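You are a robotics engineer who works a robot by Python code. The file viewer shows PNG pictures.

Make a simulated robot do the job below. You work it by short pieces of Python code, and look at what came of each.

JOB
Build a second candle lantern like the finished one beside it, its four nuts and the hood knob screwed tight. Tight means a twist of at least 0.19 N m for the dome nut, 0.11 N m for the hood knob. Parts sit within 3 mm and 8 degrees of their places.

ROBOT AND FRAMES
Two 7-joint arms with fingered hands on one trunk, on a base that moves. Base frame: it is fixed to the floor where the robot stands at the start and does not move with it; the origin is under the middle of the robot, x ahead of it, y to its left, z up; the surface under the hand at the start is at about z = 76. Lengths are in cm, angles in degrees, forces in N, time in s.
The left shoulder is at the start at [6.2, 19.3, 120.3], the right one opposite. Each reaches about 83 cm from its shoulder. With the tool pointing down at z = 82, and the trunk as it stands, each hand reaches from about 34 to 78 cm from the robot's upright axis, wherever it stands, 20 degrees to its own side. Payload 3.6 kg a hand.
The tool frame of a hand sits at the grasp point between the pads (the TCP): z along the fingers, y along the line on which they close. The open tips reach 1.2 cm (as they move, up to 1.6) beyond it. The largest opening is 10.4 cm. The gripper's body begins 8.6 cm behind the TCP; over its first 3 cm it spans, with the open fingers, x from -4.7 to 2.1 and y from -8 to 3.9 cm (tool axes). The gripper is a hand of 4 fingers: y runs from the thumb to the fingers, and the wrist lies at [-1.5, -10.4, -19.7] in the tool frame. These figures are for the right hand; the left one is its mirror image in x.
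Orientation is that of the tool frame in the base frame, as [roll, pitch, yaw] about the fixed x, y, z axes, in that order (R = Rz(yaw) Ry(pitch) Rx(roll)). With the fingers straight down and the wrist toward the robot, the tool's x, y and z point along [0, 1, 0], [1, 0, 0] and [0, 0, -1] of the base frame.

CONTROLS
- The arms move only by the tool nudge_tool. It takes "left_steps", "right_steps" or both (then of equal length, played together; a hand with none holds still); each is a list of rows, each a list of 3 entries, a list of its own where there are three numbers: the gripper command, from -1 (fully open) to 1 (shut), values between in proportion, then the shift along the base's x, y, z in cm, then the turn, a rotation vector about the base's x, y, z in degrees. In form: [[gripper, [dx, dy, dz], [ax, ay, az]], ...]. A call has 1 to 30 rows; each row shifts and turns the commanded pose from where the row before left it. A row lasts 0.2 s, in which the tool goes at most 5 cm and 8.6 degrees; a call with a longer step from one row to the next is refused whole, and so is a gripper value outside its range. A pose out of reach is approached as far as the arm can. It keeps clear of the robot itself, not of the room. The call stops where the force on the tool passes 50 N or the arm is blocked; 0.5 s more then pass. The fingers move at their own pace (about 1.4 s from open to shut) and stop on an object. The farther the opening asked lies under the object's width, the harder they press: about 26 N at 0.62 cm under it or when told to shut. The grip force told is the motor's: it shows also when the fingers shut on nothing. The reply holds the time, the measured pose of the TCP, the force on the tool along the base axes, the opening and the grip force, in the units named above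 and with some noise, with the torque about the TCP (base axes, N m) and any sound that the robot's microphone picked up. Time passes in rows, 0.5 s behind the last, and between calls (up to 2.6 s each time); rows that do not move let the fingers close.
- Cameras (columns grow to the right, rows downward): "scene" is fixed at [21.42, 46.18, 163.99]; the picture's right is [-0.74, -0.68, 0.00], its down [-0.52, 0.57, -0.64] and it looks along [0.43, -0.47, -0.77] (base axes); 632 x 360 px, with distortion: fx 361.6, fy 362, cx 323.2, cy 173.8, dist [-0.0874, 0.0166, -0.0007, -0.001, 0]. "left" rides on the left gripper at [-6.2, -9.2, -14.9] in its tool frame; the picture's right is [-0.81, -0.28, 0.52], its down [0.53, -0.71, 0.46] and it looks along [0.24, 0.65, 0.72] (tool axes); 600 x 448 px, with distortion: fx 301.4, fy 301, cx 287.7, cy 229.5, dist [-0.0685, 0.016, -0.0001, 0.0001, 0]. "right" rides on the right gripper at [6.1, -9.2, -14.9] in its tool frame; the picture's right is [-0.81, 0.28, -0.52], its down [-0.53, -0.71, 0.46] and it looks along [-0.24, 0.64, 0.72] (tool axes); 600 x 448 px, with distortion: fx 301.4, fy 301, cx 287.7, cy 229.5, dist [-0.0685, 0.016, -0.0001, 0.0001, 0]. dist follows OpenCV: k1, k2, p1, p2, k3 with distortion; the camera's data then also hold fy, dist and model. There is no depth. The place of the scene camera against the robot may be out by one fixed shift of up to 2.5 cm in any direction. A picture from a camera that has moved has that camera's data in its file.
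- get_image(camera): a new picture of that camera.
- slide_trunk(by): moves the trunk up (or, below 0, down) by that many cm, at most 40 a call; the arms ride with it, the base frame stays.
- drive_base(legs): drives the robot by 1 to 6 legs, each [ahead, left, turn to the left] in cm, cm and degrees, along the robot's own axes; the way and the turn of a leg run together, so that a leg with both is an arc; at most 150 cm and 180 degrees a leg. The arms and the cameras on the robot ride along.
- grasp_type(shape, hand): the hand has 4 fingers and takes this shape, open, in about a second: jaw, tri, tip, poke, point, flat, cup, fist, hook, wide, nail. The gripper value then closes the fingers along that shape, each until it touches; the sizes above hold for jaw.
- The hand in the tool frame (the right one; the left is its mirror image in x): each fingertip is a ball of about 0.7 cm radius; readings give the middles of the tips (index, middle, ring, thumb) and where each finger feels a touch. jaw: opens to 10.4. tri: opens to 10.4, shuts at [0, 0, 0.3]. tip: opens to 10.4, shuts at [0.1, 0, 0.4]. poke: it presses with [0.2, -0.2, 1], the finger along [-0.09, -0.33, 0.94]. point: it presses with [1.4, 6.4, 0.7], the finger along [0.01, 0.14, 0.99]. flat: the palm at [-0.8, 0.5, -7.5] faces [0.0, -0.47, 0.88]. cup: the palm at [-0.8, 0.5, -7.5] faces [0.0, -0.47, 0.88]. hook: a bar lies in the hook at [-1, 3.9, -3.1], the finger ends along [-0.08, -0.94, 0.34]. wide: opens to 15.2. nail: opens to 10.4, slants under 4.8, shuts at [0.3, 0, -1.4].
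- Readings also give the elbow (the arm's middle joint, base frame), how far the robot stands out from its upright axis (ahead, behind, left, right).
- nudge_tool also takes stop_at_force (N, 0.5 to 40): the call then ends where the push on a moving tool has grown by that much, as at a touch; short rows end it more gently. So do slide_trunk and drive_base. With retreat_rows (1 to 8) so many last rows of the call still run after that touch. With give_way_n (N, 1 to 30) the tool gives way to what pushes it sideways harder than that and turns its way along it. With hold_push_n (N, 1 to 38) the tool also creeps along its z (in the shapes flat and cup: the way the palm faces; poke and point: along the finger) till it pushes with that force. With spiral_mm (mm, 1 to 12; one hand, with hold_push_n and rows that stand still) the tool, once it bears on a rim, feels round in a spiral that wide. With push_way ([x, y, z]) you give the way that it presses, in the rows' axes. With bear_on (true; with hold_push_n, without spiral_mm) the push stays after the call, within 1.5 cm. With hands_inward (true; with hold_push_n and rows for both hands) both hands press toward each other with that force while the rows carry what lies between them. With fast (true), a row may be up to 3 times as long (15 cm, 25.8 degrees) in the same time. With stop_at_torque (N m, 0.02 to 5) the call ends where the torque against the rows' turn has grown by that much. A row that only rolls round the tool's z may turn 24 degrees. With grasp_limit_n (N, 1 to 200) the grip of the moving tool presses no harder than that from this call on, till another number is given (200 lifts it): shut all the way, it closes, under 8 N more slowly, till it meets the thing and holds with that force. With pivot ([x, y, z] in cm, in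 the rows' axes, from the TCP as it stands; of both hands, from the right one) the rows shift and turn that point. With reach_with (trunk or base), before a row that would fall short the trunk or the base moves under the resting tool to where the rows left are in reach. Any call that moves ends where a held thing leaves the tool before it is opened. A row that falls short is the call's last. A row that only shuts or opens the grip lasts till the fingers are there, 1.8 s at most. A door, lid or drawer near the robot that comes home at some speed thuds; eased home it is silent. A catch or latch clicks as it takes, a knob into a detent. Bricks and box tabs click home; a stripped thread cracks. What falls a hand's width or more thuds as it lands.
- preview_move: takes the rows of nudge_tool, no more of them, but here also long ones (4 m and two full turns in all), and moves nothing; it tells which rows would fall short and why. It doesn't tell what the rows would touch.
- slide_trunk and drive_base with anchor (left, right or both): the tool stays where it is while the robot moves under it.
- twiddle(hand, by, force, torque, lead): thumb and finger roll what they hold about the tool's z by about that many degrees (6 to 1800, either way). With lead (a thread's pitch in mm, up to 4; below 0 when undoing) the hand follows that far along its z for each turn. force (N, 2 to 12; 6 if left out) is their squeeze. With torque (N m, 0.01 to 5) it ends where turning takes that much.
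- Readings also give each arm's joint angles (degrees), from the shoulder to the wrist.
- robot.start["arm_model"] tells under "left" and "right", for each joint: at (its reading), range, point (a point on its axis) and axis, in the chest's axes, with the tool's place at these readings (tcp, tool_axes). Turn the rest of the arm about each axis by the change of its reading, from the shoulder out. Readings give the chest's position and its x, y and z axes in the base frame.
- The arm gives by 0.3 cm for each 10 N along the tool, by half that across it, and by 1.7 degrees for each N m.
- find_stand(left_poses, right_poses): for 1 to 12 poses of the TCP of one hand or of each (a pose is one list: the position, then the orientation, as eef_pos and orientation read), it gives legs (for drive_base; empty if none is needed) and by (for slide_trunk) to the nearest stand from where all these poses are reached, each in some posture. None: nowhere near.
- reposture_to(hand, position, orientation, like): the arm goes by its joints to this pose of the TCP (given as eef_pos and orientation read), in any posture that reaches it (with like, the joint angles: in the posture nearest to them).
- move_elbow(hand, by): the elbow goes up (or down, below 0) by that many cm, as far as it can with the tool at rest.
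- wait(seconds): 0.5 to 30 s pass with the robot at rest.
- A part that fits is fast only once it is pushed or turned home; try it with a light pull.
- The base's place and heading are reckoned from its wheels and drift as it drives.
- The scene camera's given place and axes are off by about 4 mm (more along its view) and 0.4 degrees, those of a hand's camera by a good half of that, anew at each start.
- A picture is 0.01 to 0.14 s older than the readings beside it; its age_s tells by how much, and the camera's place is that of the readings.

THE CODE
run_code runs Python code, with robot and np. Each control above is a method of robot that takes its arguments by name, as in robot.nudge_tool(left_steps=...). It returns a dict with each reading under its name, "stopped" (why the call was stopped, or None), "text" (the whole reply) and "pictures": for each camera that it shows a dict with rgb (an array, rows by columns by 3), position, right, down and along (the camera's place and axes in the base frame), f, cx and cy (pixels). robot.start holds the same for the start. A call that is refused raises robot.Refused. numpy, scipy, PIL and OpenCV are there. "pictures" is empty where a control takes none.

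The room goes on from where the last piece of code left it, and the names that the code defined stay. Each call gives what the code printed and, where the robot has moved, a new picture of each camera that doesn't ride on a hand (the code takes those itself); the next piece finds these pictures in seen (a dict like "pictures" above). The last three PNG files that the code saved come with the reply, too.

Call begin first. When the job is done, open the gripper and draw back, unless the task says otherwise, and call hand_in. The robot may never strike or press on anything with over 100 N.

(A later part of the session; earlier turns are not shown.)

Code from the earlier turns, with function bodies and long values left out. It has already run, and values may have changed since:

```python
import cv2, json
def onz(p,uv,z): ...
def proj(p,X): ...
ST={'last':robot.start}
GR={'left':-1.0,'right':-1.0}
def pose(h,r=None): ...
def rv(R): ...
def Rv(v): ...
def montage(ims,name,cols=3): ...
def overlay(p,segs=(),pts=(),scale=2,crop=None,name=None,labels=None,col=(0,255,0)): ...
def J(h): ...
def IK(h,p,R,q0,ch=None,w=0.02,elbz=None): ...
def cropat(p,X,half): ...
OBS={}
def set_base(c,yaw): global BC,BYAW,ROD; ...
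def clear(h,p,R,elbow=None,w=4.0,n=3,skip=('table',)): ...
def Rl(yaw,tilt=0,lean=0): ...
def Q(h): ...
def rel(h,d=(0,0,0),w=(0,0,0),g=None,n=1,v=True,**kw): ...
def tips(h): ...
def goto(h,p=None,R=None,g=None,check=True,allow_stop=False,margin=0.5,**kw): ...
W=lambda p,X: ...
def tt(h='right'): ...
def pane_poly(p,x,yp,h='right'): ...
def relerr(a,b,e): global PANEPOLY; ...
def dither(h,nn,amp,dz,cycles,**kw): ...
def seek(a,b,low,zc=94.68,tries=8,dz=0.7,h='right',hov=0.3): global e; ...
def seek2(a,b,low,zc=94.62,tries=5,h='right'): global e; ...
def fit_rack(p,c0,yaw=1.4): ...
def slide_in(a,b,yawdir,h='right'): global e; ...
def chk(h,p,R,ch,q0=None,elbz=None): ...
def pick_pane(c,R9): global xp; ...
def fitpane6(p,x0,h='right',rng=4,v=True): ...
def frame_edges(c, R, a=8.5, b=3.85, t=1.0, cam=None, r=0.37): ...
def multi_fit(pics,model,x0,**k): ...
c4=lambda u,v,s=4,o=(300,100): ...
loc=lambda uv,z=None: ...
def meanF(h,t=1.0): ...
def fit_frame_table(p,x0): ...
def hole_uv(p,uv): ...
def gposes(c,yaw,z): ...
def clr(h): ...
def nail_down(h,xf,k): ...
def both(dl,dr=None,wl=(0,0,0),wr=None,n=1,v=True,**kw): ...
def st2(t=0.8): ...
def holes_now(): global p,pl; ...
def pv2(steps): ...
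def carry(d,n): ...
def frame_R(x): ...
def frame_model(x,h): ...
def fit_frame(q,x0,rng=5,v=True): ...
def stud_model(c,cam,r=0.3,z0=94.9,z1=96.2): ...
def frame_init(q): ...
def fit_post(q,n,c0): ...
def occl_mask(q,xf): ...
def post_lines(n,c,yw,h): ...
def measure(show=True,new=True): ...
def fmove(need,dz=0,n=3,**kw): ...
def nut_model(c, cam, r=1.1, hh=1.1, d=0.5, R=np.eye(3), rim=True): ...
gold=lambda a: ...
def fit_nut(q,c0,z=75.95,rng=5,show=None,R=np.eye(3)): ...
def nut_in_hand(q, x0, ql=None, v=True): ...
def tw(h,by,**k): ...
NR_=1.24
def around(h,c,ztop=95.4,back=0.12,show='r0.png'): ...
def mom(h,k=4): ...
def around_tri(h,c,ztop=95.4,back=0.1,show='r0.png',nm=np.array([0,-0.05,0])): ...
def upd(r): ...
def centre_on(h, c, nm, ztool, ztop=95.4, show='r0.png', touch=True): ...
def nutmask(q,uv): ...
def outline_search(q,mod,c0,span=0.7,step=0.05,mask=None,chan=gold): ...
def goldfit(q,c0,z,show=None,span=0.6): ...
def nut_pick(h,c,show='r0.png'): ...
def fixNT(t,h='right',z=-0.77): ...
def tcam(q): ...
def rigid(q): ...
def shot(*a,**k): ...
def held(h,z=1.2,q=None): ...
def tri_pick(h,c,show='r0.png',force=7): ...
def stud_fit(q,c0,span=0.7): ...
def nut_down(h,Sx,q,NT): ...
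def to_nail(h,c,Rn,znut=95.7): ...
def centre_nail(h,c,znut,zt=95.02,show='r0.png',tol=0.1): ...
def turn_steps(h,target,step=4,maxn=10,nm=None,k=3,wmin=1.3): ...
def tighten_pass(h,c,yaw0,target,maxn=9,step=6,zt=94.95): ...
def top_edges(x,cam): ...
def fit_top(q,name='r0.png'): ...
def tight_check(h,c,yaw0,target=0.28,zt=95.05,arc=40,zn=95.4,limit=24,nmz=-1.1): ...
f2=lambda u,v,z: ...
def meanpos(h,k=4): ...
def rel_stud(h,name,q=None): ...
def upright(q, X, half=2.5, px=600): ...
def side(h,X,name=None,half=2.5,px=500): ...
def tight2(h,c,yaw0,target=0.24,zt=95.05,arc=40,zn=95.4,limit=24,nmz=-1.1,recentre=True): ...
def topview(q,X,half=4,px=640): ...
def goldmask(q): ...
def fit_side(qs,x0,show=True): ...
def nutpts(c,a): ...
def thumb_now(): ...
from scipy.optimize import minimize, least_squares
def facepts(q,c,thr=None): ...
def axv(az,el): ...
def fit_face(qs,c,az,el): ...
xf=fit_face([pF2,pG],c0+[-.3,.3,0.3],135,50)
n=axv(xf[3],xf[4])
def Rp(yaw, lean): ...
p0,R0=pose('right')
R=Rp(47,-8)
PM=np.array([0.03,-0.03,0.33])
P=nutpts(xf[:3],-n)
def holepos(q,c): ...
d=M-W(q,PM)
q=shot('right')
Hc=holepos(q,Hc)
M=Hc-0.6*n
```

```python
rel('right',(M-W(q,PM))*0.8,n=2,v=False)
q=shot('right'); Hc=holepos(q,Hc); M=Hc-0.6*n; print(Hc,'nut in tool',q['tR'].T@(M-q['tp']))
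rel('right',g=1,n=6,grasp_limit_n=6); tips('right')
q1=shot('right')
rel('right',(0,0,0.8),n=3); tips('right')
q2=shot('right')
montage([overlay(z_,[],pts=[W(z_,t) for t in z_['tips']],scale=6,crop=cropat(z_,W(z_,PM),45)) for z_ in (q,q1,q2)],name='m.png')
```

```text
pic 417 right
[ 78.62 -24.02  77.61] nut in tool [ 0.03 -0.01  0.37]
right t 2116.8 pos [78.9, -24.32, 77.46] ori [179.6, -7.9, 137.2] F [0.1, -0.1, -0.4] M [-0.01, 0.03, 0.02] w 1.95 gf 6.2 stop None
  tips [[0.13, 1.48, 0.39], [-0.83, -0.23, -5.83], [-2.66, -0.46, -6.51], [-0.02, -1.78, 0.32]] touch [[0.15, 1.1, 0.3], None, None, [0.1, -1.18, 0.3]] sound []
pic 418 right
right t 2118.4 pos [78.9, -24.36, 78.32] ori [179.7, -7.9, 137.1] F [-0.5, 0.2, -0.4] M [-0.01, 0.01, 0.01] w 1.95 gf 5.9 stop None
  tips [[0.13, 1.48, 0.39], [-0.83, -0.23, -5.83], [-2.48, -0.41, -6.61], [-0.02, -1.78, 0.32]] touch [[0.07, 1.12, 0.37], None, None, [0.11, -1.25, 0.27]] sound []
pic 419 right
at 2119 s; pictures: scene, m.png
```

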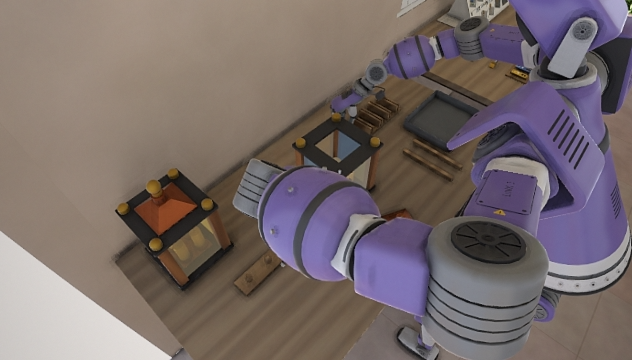

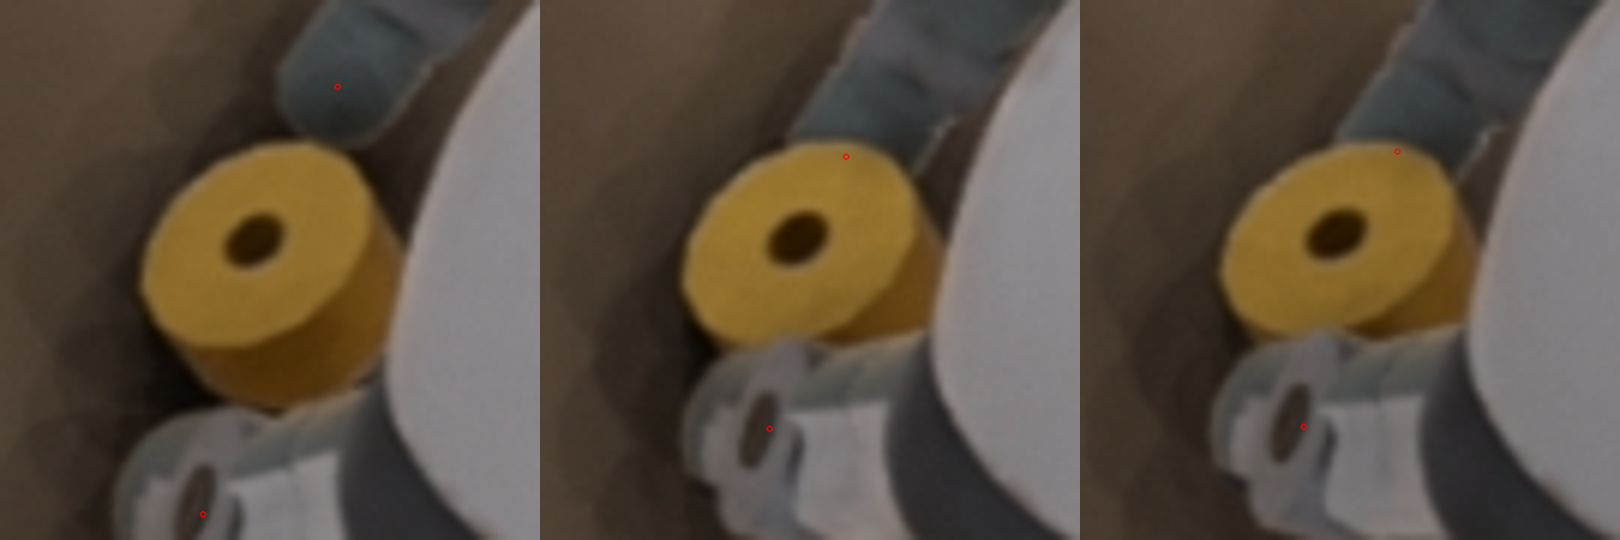

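```python
def hold_at(L,z,R,**k): goto('right',np.r_[L,z]-R@PM,R,step=1.0,astep=3,**k)
hold_at((75,-22.5),78.0,Rp(47,10)); tips('right')
hold_at((66,-22.5),78.0,Rp(50,37)); tips('right'); J('right')
q=shot('right','a.png',2)
Mc=W(q,PM); nn=q['tR']@(q2['tR'].T@n); print('face normal',nn)
overlay(q,nutpts(Mc+0.6*nn,-nn)[:2],pts=[W(q,t) for t in q['tips']],scale=7,crop=cropat(q,Mc,50),name='m.png')
```

```text
right t 2121.1 pos [75.12, -22.46, 78.55] ori [179.9, 10.1, 137.1] F [0.0, 0.0, -0.8] M [-0.01, 0.0, 0.02] w 1.71 gf 5.4 stop None
  tips [[0.03, 1.61, 0.38], [-0.83, -0.23, -5.83], [-2.48, -0.41, -6.61], [-0.06, -1.81, 0.36]] touch [[0.07, 1.1, 0.4], None, None, [-0.04, -1.17, 0.43]] sound []
right t 2124.0 pos [65.88, -22.25, 78.07] ori [-179.9, 37.2, 139.9] F [-0.1, 0.1, -0.3] M [0.02, 0.04, 0.02] w 1.7 gf 6.2 stop None
  tips [[0.03, 1.61, 0.38], [-0.83, -0.23, -5.83], [-2.48, -0.41, -6.61], [-0.06, -1.81, 0.36]] touch [[0.05, 1.16, 0.46], None, None, [0.02, -1.23, 0.3]] sound []
  J [89.0, 22.9, -117.3, 107.6, 0.5, -73.0, 56.7] elbow [52.42, -48.58, 108.14]
pic 420 right
face normal [-0.76  0.65  0.  ]
at 2124 s; pictures: scene, a.png, m.png
```

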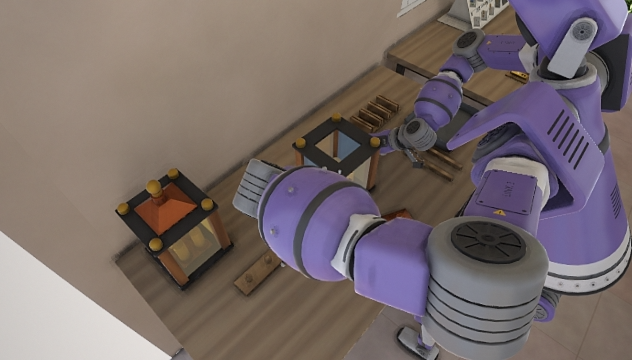

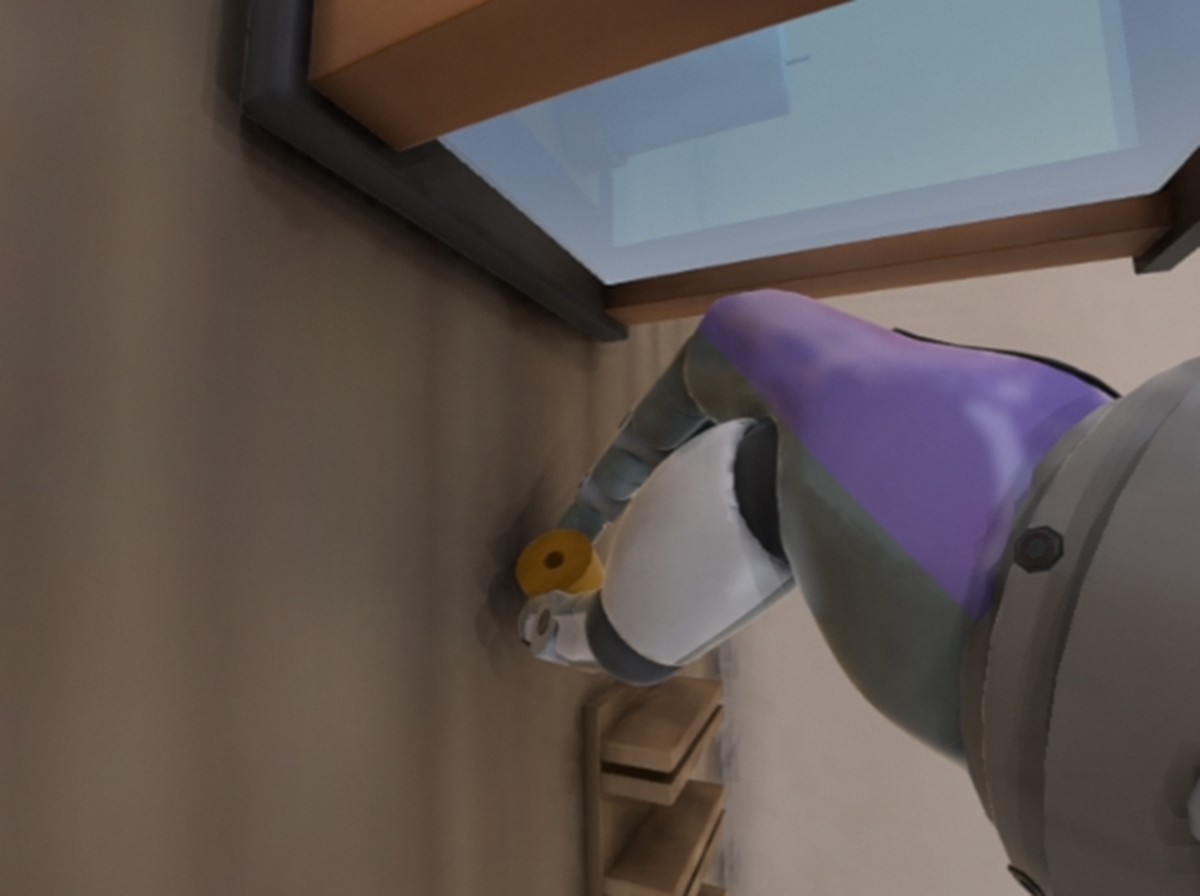

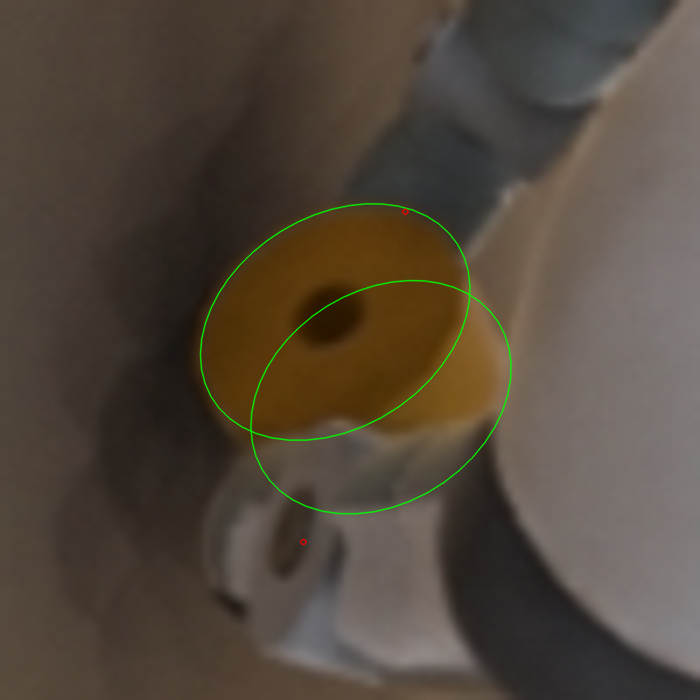

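```python
rel('right',(0,0,-1.0),n=10,stop_at_force=3); tips('right')
q=shot('right'); Mc=W(q,PM); print(Mc)
assert Mc[2]<77.45
rel('right',g=0.2,n=1); rel('right',n=3,v=False)
q1=shot('right'); Hc=holepos(q1,Mc+0.6*nn); print('hole',Hc)
rel('right',(0,0,2.5),n=3,stop_at_force=4)
q2=shot('right')
hold_at(Mc[:2],80.0,Rp(50,0)); q3=shot('right'); J('right')
montage([overlay(z_,nutpts(Hc,-nn)[:2],scale=6,crop=cropat(z_,Mc,45)) for z_ in (q1,q2,q3)],name='m.png')
```

```text
right t 2126.7 pos [65.84, -22.34, 77.56] ori [-179.9, 37.2, 139.9] F [-0.7, -0.3, 1.3] M [0.03, 0.0, -0.02] w 1.7 gf 6.2 stop stopped in row 8 (right hand): the force on the tool changed by as much as was asked; the commanded pose now lies on the row's line, as far along as the tool got
  tips [[0.03, 1.61, 0.38], [-0.83, -0.23, -5.83], [-2.48, -0.41, -6.61], [-0.14, -1.81, 0.3]] touch [[-0.05, 1.1, 0.32], None, None, [-0.19, -1.24, 0.3]] sound []
pic 421 right
[ 66.07 -22.5   77.25]
right t 2128.6 pos [65.86, -22.36, 77.52] ori [-179.9, 37.2, 139.9] F [0.6, 0.4, 0.1] M [0.0, -0.01, -0.01] w 4.02 gf 0.1 stop None
pic 422 right
hole [ 65.38 -22.14  77.25]
right t 2131.2 pos [65.91, -22.19, 80.02] ori [-179.9, 37.2, 139.9] F [-0.5, -0.6, 0.4] M [-0.02, 0.0, 0.0] w 4.01 gf 0.0 stop None
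pic 423 right
right t 2135.3 pos [66.17, -22.58, 80.39] ori [-180.0, -0.2, 140.0] F [-0.1, 0.5, -1.1] M [0.03, 0.02, 0.0] w 4.01 gf 0.0 stop None
pic 424 right
  J [98.4, 36.4, -112.6, 103.8, 40.0, -32.4, 45.8] elbow [51.73, -55.36, 113.77]
at 2136 s; pictures: scene, m.png
```

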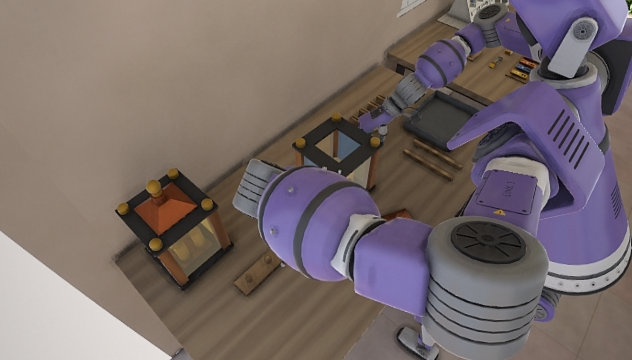

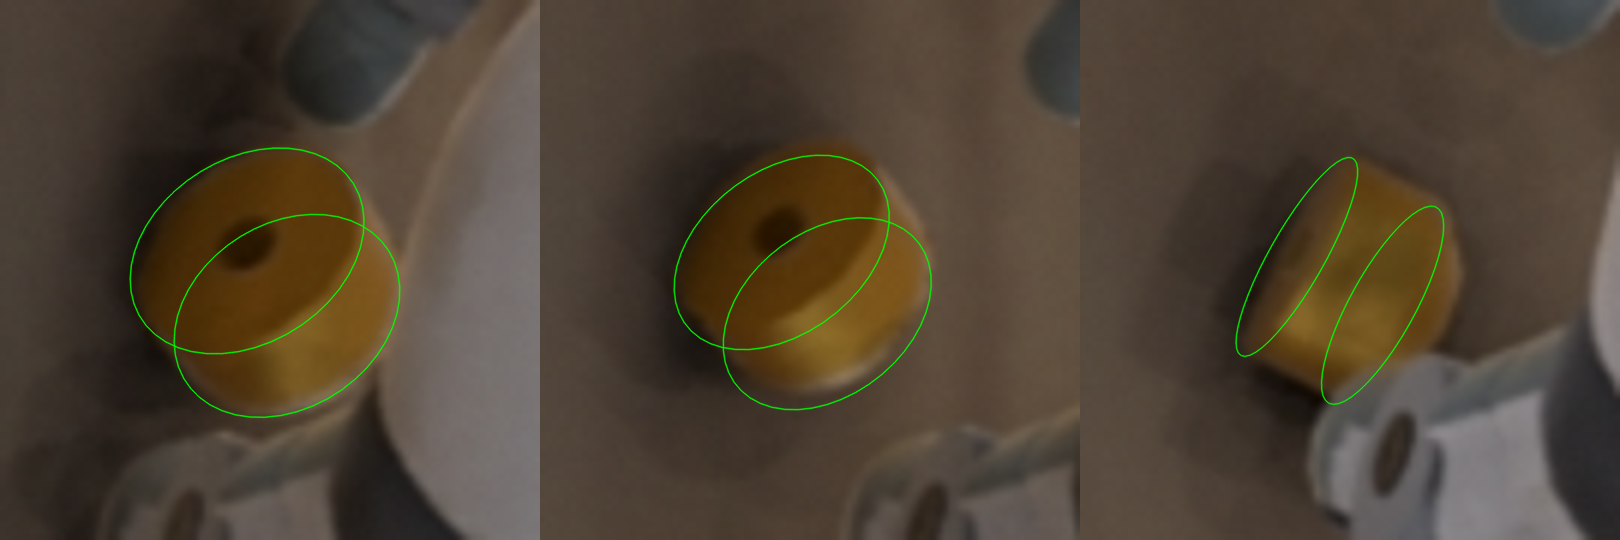

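```python
def sil_fit(q,c,az,fit_az=False,z=77.17):
    uvc=proj(q,[np.r_[c[:2],z]])[0]; u0,v0=int(uvc[0])-45,int(uvc[1])-45
    rgb=cv2.resize(q['rgb'][v0:v0+90,u0:u0+90].astype(np.float32),None,fx=6,fy=6,interpolation=cv2.INTER_CUBIC)
    G=(rgb[...,0]-rgb[...,2])/(rgb.sum(2)+20)
    Wt=np.clip((G-0.235)/0.05,-1,1); Wt[G<0.07]=0
    Wt[cv2.dilate((G<0.07).astype(np.uint8),np.ones((13,13)))>0]=0
    def cost(x):
        A=x[2] if fit_az else az
        uv=proj(q,np.vstack(nutpts(np.r_[x[:2],z],axv(A,0)))); uv=(uv-[u0,v0]+0.5)*6-0.5
        Mk=np.zeros(G.shape,np.uint8); cv2.fillConvexPoly(Mk,cv2.convexHull((uv*16).astype(np.int32)),255,cv2.LINE_AA,4)
        return -(Wt*Mk/255.).sum()
    x0=np.r_[c[:2],az]
    r=minimize(cost,x0,method='Nelder-Mead',options=dict(initial_simplex=x0+np.vstack([np.zeros(3),np.diag([.2,.2,8])])))
    return np.r_[r.x[:2],z],(r.x[2] if fit_az else az)
Fc,az=sil_fit(q3,Hc,320,True); print(Fc,az)
ad=axv(320,0); M=Fc+0.58*ad
R=Rp(50,-33); print(clear('right',M-R@PM,R,w=3.6))
rel('right',g=0.3,n=1,v=False)
hold_at(M[:2],80.0,R); J('right')
q=shot('right','a.png',2); Fc,_=sil_fit(q,Fc,320); print(Fc); M=Fc+0.58*ad
montage([overlay(z_,nutpts(Fc,ad)[:2]+nutpts(Fc,ad)[-2:],scale=6,crop=cropat(z_,M,45)) for z_ in (q3,q)],name='m.png')
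```

```text
[ 65.52 -22.13  77.17] 313.09827994460915
[('knuck-table', 2.8), ('palm-panes', 3.0), ('palm-table', 3.8)]
right t 2139.7 pos [66.21, -22.57, 80.22] ori [179.8, -33.0, 139.9] F [0.0, 0.4, 0.0] M [0.01, 0.0, 0.02] w 3.77 gf 0.0 stop None
  J [87.7, 37.2, -99.2, 79.6, 126.8, -33.2, -28.7] elbow [49.96, -55.79, 110.08]
pic 425 right
[ 65.48 -22.06  77.17]
at 2140 s; pictures: scene, a.png, m.png
```

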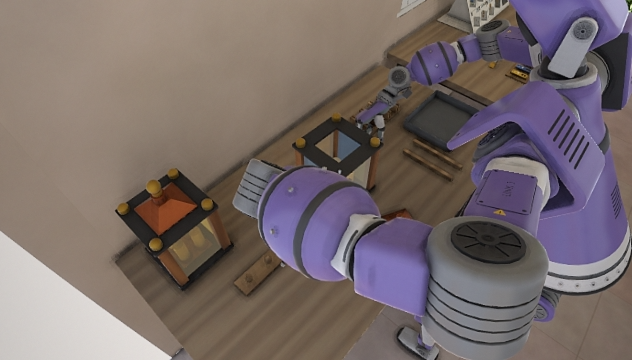

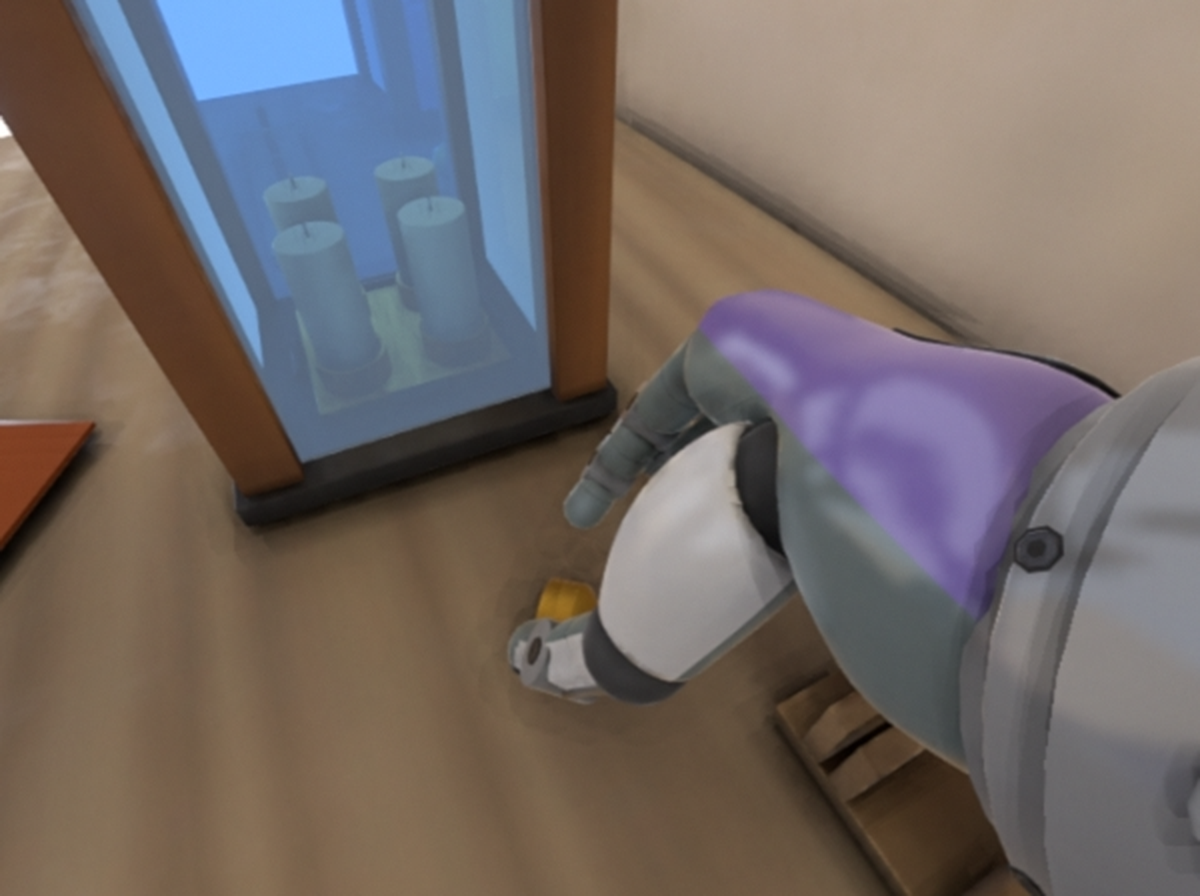

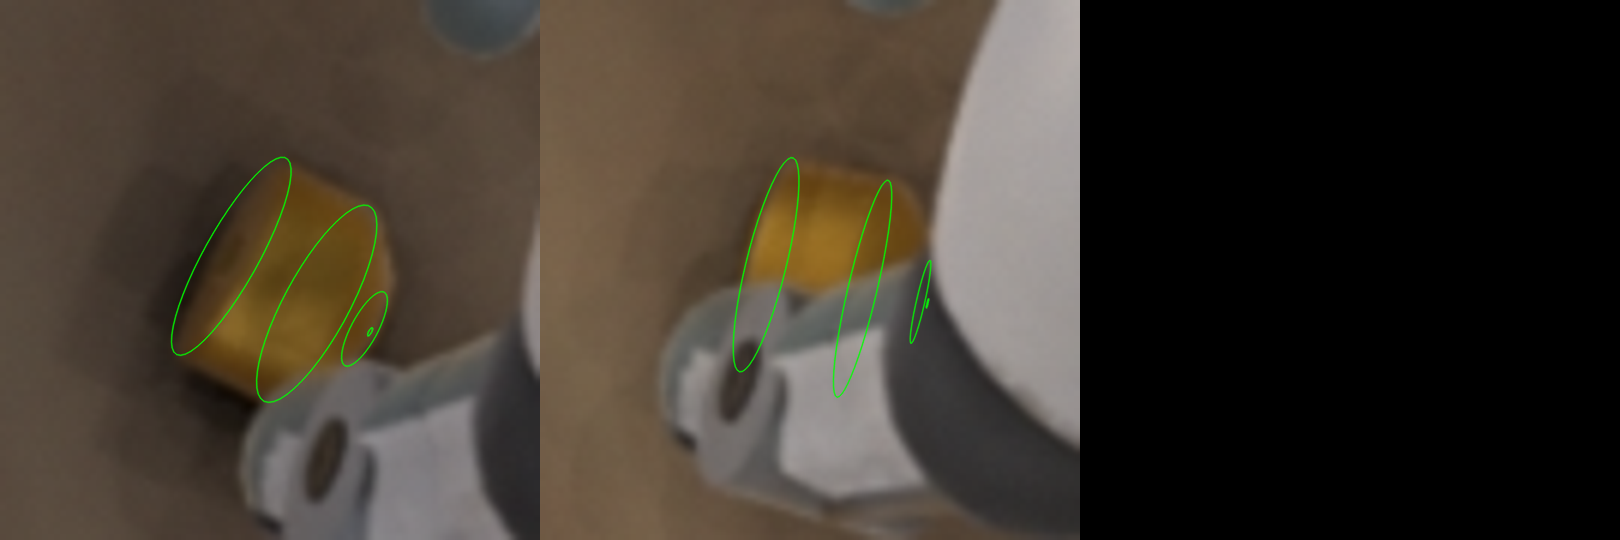

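```python
d=M-W(q,PM); d[2]+=0.6
r=rel('right',d,n=6,stop_at_force=3.5); assert not r['stopped']
for it in range(3):
    q=shot('right'); Fc,_=sil_fit(q,Fc,320); M=Fc+0.58*ad+[0,0,0.05]; e=M-W(q,PM); print(Fc,'err',e,'along',e@ad)
    if np.linalg.norm(e)<0.12: break
    r=rel('right',e*(1 if it==0 else 0.8),n=3,stop_at_force=3.5,v=False)
    if r['stopped']: break
q=shot('right'); Fc,_=sil_fit(q,Fc,320); M=Fc+0.58*ad; e=M-W(q,PM); print('final err',e,'along',e@ad); tips('right')
overlay(q,nutpts(Fc,ad)[:2],pts=[W(q,t) for t in q['tips']],scale=7,crop=cropat(q,M,50),name='m.png')
```

```text
right t 2141.9 pos [66.05, -22.38, 77.87] ori [179.8, -33.1, 139.9] F [-0.6, 0.8, 0.1] M [0.02, -0.01, 0.0] w 3.77 gf 0.1 stop None
pic 426 right
[ 65.38 -22.1   77.17] err [-0.05 -0.11 -0.43] along 0.030905273889227036
pic 427 right
[ 65.41 -22.05  77.17] err [ 0.01  0.03 -0.11] along -0.015572103220669545
pic 428 right
final err [-0.    0.04 -0.16] along -0.025491754221420776
  tips [[-0.02, 2.48, 0.39], [-0.75, -0.38, -4.68], [-2.51, -0.7, -5.53], [0.0, -2.64, 0.3]] touch None sound []
at 2144 s; pictures: scene, m.png
```

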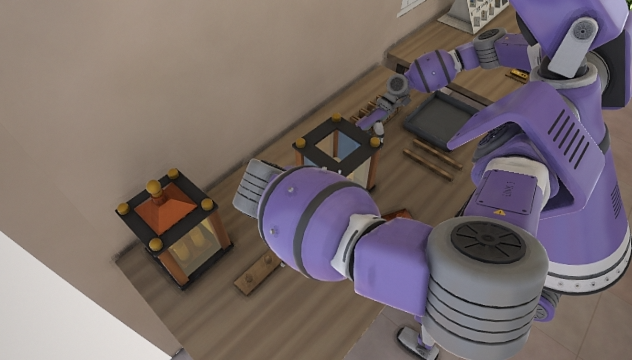

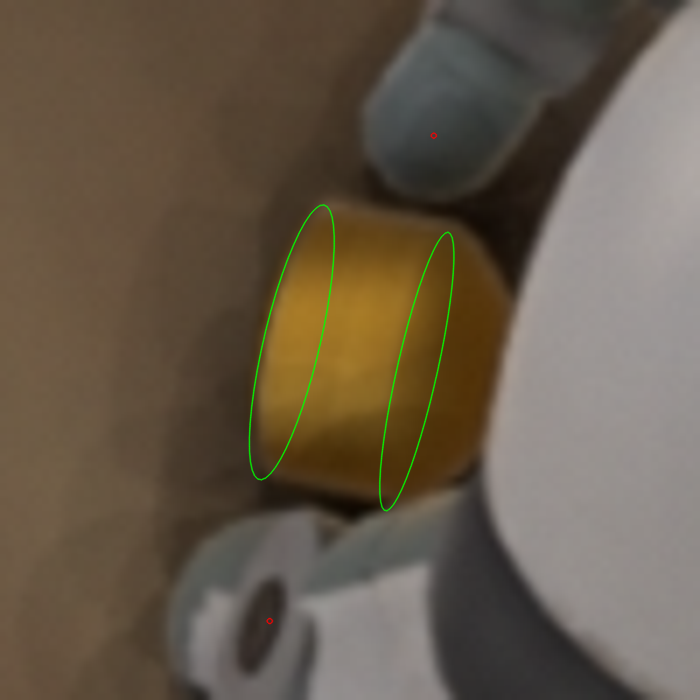

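```python
rel('right',(0,0,-0.12),n=1,v=False)
rel('right',g=1,n=6,grasp_limit_n=6); tips('right')
q1=shot('right')
rel('right',(0,0,0.7),n=3); tips('right')
q2=shot('right'); at=q2['tR'].T@ad
assert ST['last']['right_gripper_width']>1.3
hold_at(M[:2],77.9,Rp(50,5)); tips('right')
hold_at(M[:2],77.9,Rp(50,42)); tips('right'); J('right')
q3=shot('right'); an=q3['tR']@at; print('dome axis',an)
montage([overlay(z_,nutpts(W(z_,PM)-0.58*z_['tR']@at,z_['tR']@at)[:2],pts=[W(z_,t) for t in z_['tips']],scale=6,crop=cropat(z_,W(z_,PM),45)) for z_ in (q1,q2,q3)],name='m.png')
```

```text
right t 2147.1 pos [66.01, -22.59, 77.4] ori [179.7, -33.1, 139.9] F [0.4, -0.2, -0.3] M [-0.02, 0.0, -0.04] w 2.05 gf 6.1 stop None
  tips [[0.04, 1.51, 0.41], [-0.81, -0.45, -5.74], [-2.53, -0.59, -6.39], [0.04, -1.98, 0.28]] touch [[-0.04, 1.0, 0.39], None, None, [0.0, -1.34, 0.28]] sound []
pic 429 right
right t 2148.5 pos [65.82, -22.61, 77.99] ori [179.7, -33.1, 139.9] F [0.4, -0.1, -0.3] M [-0.02, 0.0, 0.01] w 2.05 gf 5.9 stop None
  tips [[0.04, 1.51, 0.41], [-0.88, -0.21, -5.88], [-2.48, -0.42, -6.53], [0.04, -1.98, 0.28]] touch [[0.05, 0.98, 0.38], None, None, [0.1, -1.31, 0.29]] sound []
pic 430 right
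right t 2152.6 pos [65.94, -22.36, 78.46] ori [-179.8, 5.0, 140.0] F [-0.3, -0.1, -0.6] M [-0.02, -0.03, -0.01] w 2.02 gf 6.0 stop None
  tips [[0.04, 1.51, 0.41], [-0.88, -0.21, -5.88], [-2.48, -0.42, -6.53], [0.04, -1.98, 0.28]] touch [[0.04, 1.02, 0.42], None, None, [0.01, -1.36, 0.34]] sound []
right t 2156.1 pos [65.76, -22.19, 78.23] ori [-179.6, 41.9, 140.2] F [0.2, 0.3, -0.4] M [0.0, 0.0, 0.0] w 2.02 gf 5.5 stop None
  tips [[0.04, 1.51, 0.41], [-0.88, -0.21, -5.88], [-2.48, -0.42, -6.53], [0.05, -1.89, 0.33]] touch [[-0.07, 1.03, 0.44], None, None, [0.1, -1.27, 0.38]] sound []
  J [85.2, 22.3, -115.0, 107.2, -3.7, -77.8, 52.6] elbow [52.0, -48.51, 106.33]
pic 431 right
dome axis [ 0.2  -0.16  0.97]
at 2157 s; pictures: scene, m.png
```

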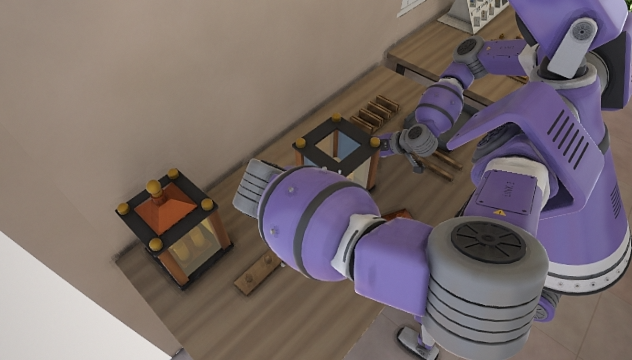

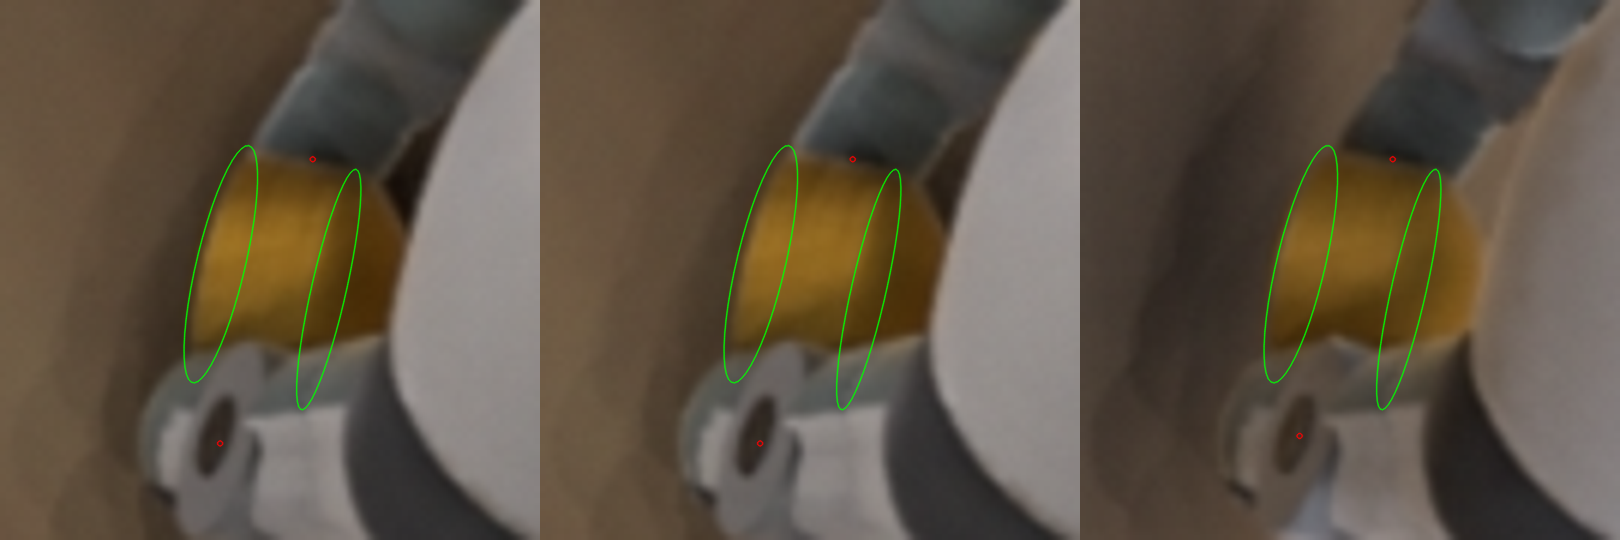

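```python
rel('right',(0,0,-1.3),n=12,stop_at_force=3); tips('right')
q=shot('right'); Mc=W(q,PM); print(Mc)
assert Mc[2]<77.15
rel('right',g=0.2,n=1); rel('right',n=3,v=False)
q1=shot('right')
rel('right',(0,0,3),n=4,stop_at_force=4)
hold_at(Mc[:2],81,Rp(45,0)); J('right')
upd(robot.grasp_type(shape='tri',hand='right')); GR['right']=-1; rel('right',g=0.3,n=1,v=False)
q2=shot('right'); c=goldfit(q2,Mc,75.95); print(c)
montage([overlay(z_,nut_model(c,z_['position'],NR_,1.05,0.62),scale=6,crop=cropat(z_,Mc,45)) for z_ in (q1,q2)],name='m.png')
```

```text
right t 2159.4 pos [65.76, -22.19, 77.19] ori [-179.6, 41.9, 140.2] F [-0.2, 0.3, 0.3] M [0.03, -0.01, -0.01] w 2.01 gf 5.9 stop stopped in row 12 (right hand): the force on the tool changed by as much as was asked; the commanded pose now lies on the row's line, as far along as the tool got
  tips [[0.04, 1.51, 0.41], [-0.88, -0.21, -5.88], [-2.48, -0.42, -6.53], [-0.04, -1.92, 0.29]] touch [[0.03, 1.1, 0.54], None, None, [0.14, -1.38, 0.41]] sound []
pic 432 right
[ 65.91 -22.33  76.84]
right t 2161.5 pos [65.77, -22.19, 77.19] ori [-179.5, 41.9, 140.1] F [1.0, 0.1, 1.7] M [0.0, -0.01, -0.02] w 4.59 gf 1.9 stop None
pic 433 right
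right t 2164.8 pos [65.74, -22.33, 80.26] ori [-179.5, 41.9, 140.2] F [0.0, 0.3, 0.6] M [0.0, 0.05, 0.03] w 4.31 gf 0.0 stop None
right t 2168.7 pos [65.87, -22.35, 81.09] ori [179.6, 0.4, 134.9] F [0.0, 0.0, 0.1] M [0.02, -0.03, 0.01] w 4.31 gf 0.1 stop None
  J [93.0, 38.1, -104.5, 107.4, 35.7, -41.0, 48.8] elbow [50.59, -56.02, 111.81]
pic 434 right
[ 65.86 -22.48  75.95]
at 2172 s; pictures: scene, m.png
```

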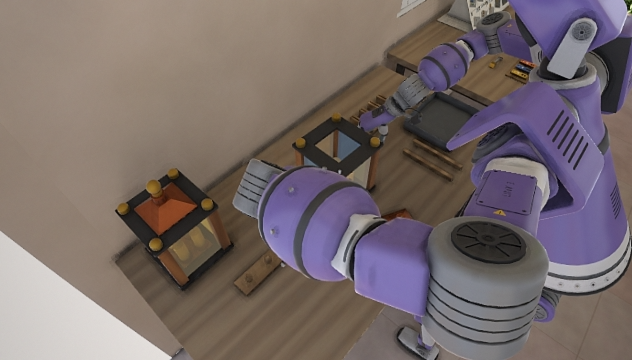

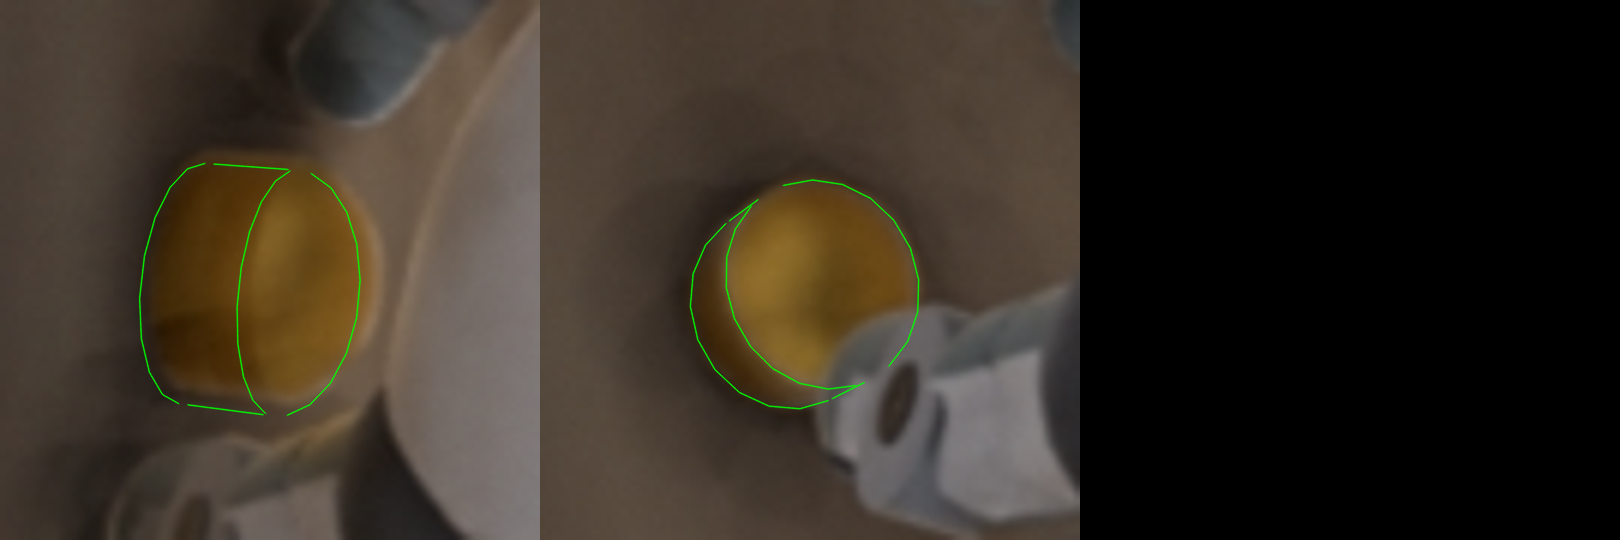

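```python
goto('right',np.r_[c[:2],79.5],Rl(45),step=1,stop_at_force=4)
ims=tri_pick('right',c); montage(ims,name='m.png')
set_base([64.4,-4.61],-1.0); print(ROD)
p0,R0=pose('right')
for yaw in (30,45,60,75,90):
    R=Rl(yaw); p=np.r_[ROD['NL'][:2],95.0]
    t=robot.preview_move(right_steps=[[0.3,(p-p0+[0,0,5]).tolist(),rv(R@R0.T).tolist()],[0.3,[0,0,-5],[0,0,0]]])['text'].split('\n')[0]
    q_,e1,e2,el=IK('right',p,R,Q('right'),w=0.005); print(yaw,t[:100],np.round(q_),clear('right',p+[0,0,2.5],R))
```

```text
right t 2173.6 pos [65.81, -22.35, 79.53] ori [-179.9, -0.2, 134.9] F [0.2, 0.0, 0.6] M [-0.02, 0.01, 0.02] w 3.72 gf 0.1 stop None
pic 435 right
nut in tool [-0.11  0.12  3.63]
pic 436 right
nut in tool [ 0.03 -0.12  2.  ]
right t 2177.9 pos [66.08, -22.13, 77.29] ori [-179.9, -0.2, 134.9] F [0.8, 0.0, 1.1] M [0.03, -0.01, -0.01] w 3.74 gf 0.2 stop stopped in row 8 (right hand): the force on the tool changed by as much as was asked; the commanded pose now lies on the row's line, as far along as the tool got
right t 2180.0 pos [66.08, -22.36, 77.31] ori [-179.9, -0.2, 134.9] F [0.2, 0.2, 2.5] M [0.01, 0.03, 0.01] w 1.6 gf 7.1 stop None
  tips [[0.97, 1.54, 0.44], [-0.87, 1.3, 0.43], [-2.46, -0.69, -6.3], [-0.14, -1.83, 0.39]] touch [[0.83, 1.06, 0.47], [-0.55, 0.95, 0.24], None, [0.11, -1.51, 0.42]] sound []
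pic 437 right
held at [ 0.16 -0.03  1.2 ] w 1.62
right t 2181.3 pos [66.06, -22.33, 78.0] ori [-179.9, -0.1, 134.9] F [-0.8, -0.5, -1.2] M [0.01, 0.0, 0.06] w 1.51 gf 5.3 stop None
  tips [[0.97, 1.54, 0.44], [-0.91, 1.2, 0.25], [-2.45, -0.53, -6.47], [0.08, -1.88, 0.26]] touch [[0.75, 1.05, 0.34], [-0.58, 0.73, 0.14], None, [0.22, -1.31, 0.23]] sound []
pic 438 right
held at [ 0.16 -0.08  1.2 ] w 1.58
{'NL': array([57.72,  2.31, 96.  ]), 'FL': array([71.32,  2.07, 96.  ]), 'FR': array([ 71.08, -11.53,  96.  ]), 'NR': array([ 57.48, -11.29,  96.  ])}
30 every row is in reach [ 99.  -6. -92. 101.  40. -85.  79.] [('thumb-lantern', 2.9), ('index-lantern', 2.9), ('thumb-rodNL', 3.0)]
45 every row is in reach [102.  -2. -93. 102.  45. -72.  66.] [('thumb-lantern', 2.8), ('index-lantern', 3.0), ('thumb-rodNL', 3.0)]
60 every row is in reach [105.   0. -95. 101.  53. -61.  49.] [('thumb-lantern', 2.8), ('thumb-rodNL', 3.0), ('index-lantern', 3.1)]
75 every row is in reach [105.   2. -95.  97.  65. -52.  28.] [('thumb-lantern', 2.8), ('thumb-rodNL', 3.1), ('index-rodNL', 3.2)]
90 every row is in reach [101.   2. -89.  92.  77. -53.   0.] [('thumb-lantern', 2.8), ('thumb-rodNL', 3.1), ('index-rodNL', 3.3)]
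at 2182 s; pictures: scene, m.png
```

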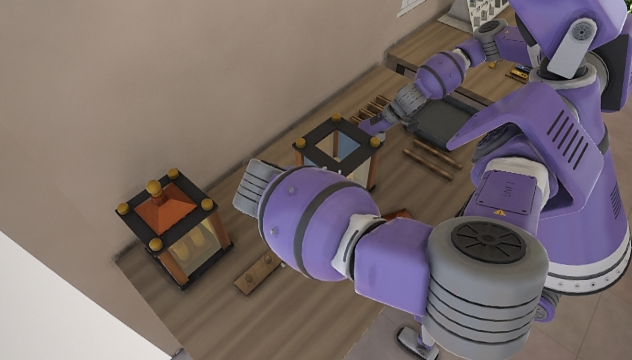

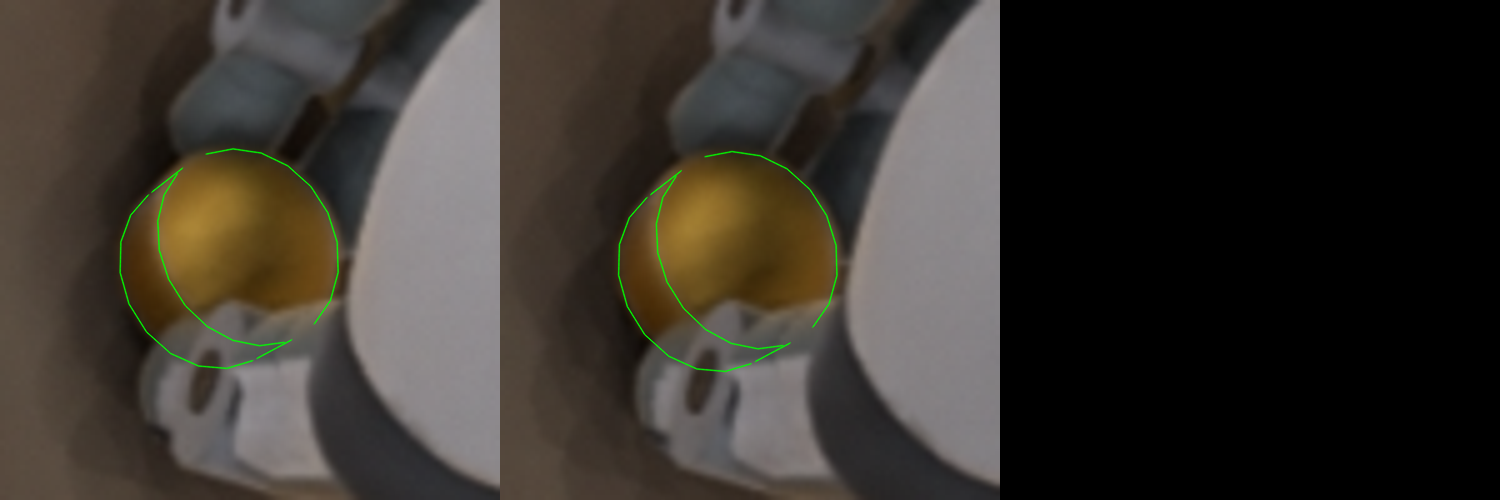

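```python
h='right'
goto(h,(65,-23,82),Rl(45),step=1.0); tips(h); NT,im0=held(h,z=1.27)
assert ST['last']['right_gripper_width']>1.3
goto(h,(60,-22,101),Rl(50),step=1.5,astep=4); tips(h); NT,im1=held(h,z=1.27)
assert ST['last']['right_gripper_width']>1.3
R=Rl(60)
goto(h,np.r_[ROD['NL'][:2],101]-R@(NT*[1,1,0]),R,step=1.5,astep=4); tips(h); J(h)
q=shot(h,'a.png',2); NT,im2=held(h,z=1.27,q=q)
S,m=stud_fit(q,ROD['NL']); print(S,'nut at',W(q,NT))
montage([im0,im2,overlay(q,m,scale=5,crop=cropat(q,S,50))],name='m.png')
```

```text
right t 2183.7 pos [64.98, -22.94, 82.07] ori [-179.9, -0.2, 134.9] F [-0.6, 0.3, -1.1] M [-0.01, 0.05, 0.01] w 1.54 gf 4.7 stop None
  tips [[0.97, 1.54, 0.44], [-0.88, 1.2, 0.37], [-2.48, -0.45, -6.39], [0.08, -1.82, 0.31]] touch [[0.83, 1.03, 0.3], [-0.47, 0.84, 0.19], None, [0.05, -1.34, 0.21]] sound []
pic 439 right
held at [0.17 0.01 1.27] w 1.54
right t 2188.0 pos [60.08, -21.77, 101.07] ori [-180.0, 0.0, 140.1] F [-0.2, 0.2, -1.4] M [-0.01, 0.02, -0.01] w 1.54 gf 4.6 stop None
  tips [[0.97, 1.54, 0.44], [-0.88, 1.2, 0.37], [-2.48, -0.45, -6.39], [0.08, -1.82, 0.31]] touch [[0.81, 1.03, 0.32], [-0.47, 0.8, 0.22], None, [0.07, -1.25, 0.21]] sound []
pic 440 right
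held at [0.17 0.05 1.27] w 1.54
right t 2192.8 pos [57.88, 1.94, 101.08] ori [179.8, -0.1, 150.1] F [0.6, 0.4, -1.1] M [0.01, 0.01, 0.04] w 1.54 gf 5.0 stop None
  tips [[0.97, 1.54, 0.44], [-0.88, 1.2, 0.37], [-2.48, -0.45, -6.39], [0.08, -1.82, 0.31]] touch [[0.76, 1.05, 0.28], [-0.56, 0.78, 0.15], None, [0.07, -1.25, 0.22]] sound []
  J [114.6, 1.2, -93.3, 103.1, 62.6, -60.4, 50.7] elbow [57.38, -36.6, 122.41]
pic 441 right
held at [0.2  0.01 1.27] w 1.54
[57.77  2.21 96.25] nut at [57.71  2.08 99.82]
at 2193 s; pictures: scene, a.png, m.png
```

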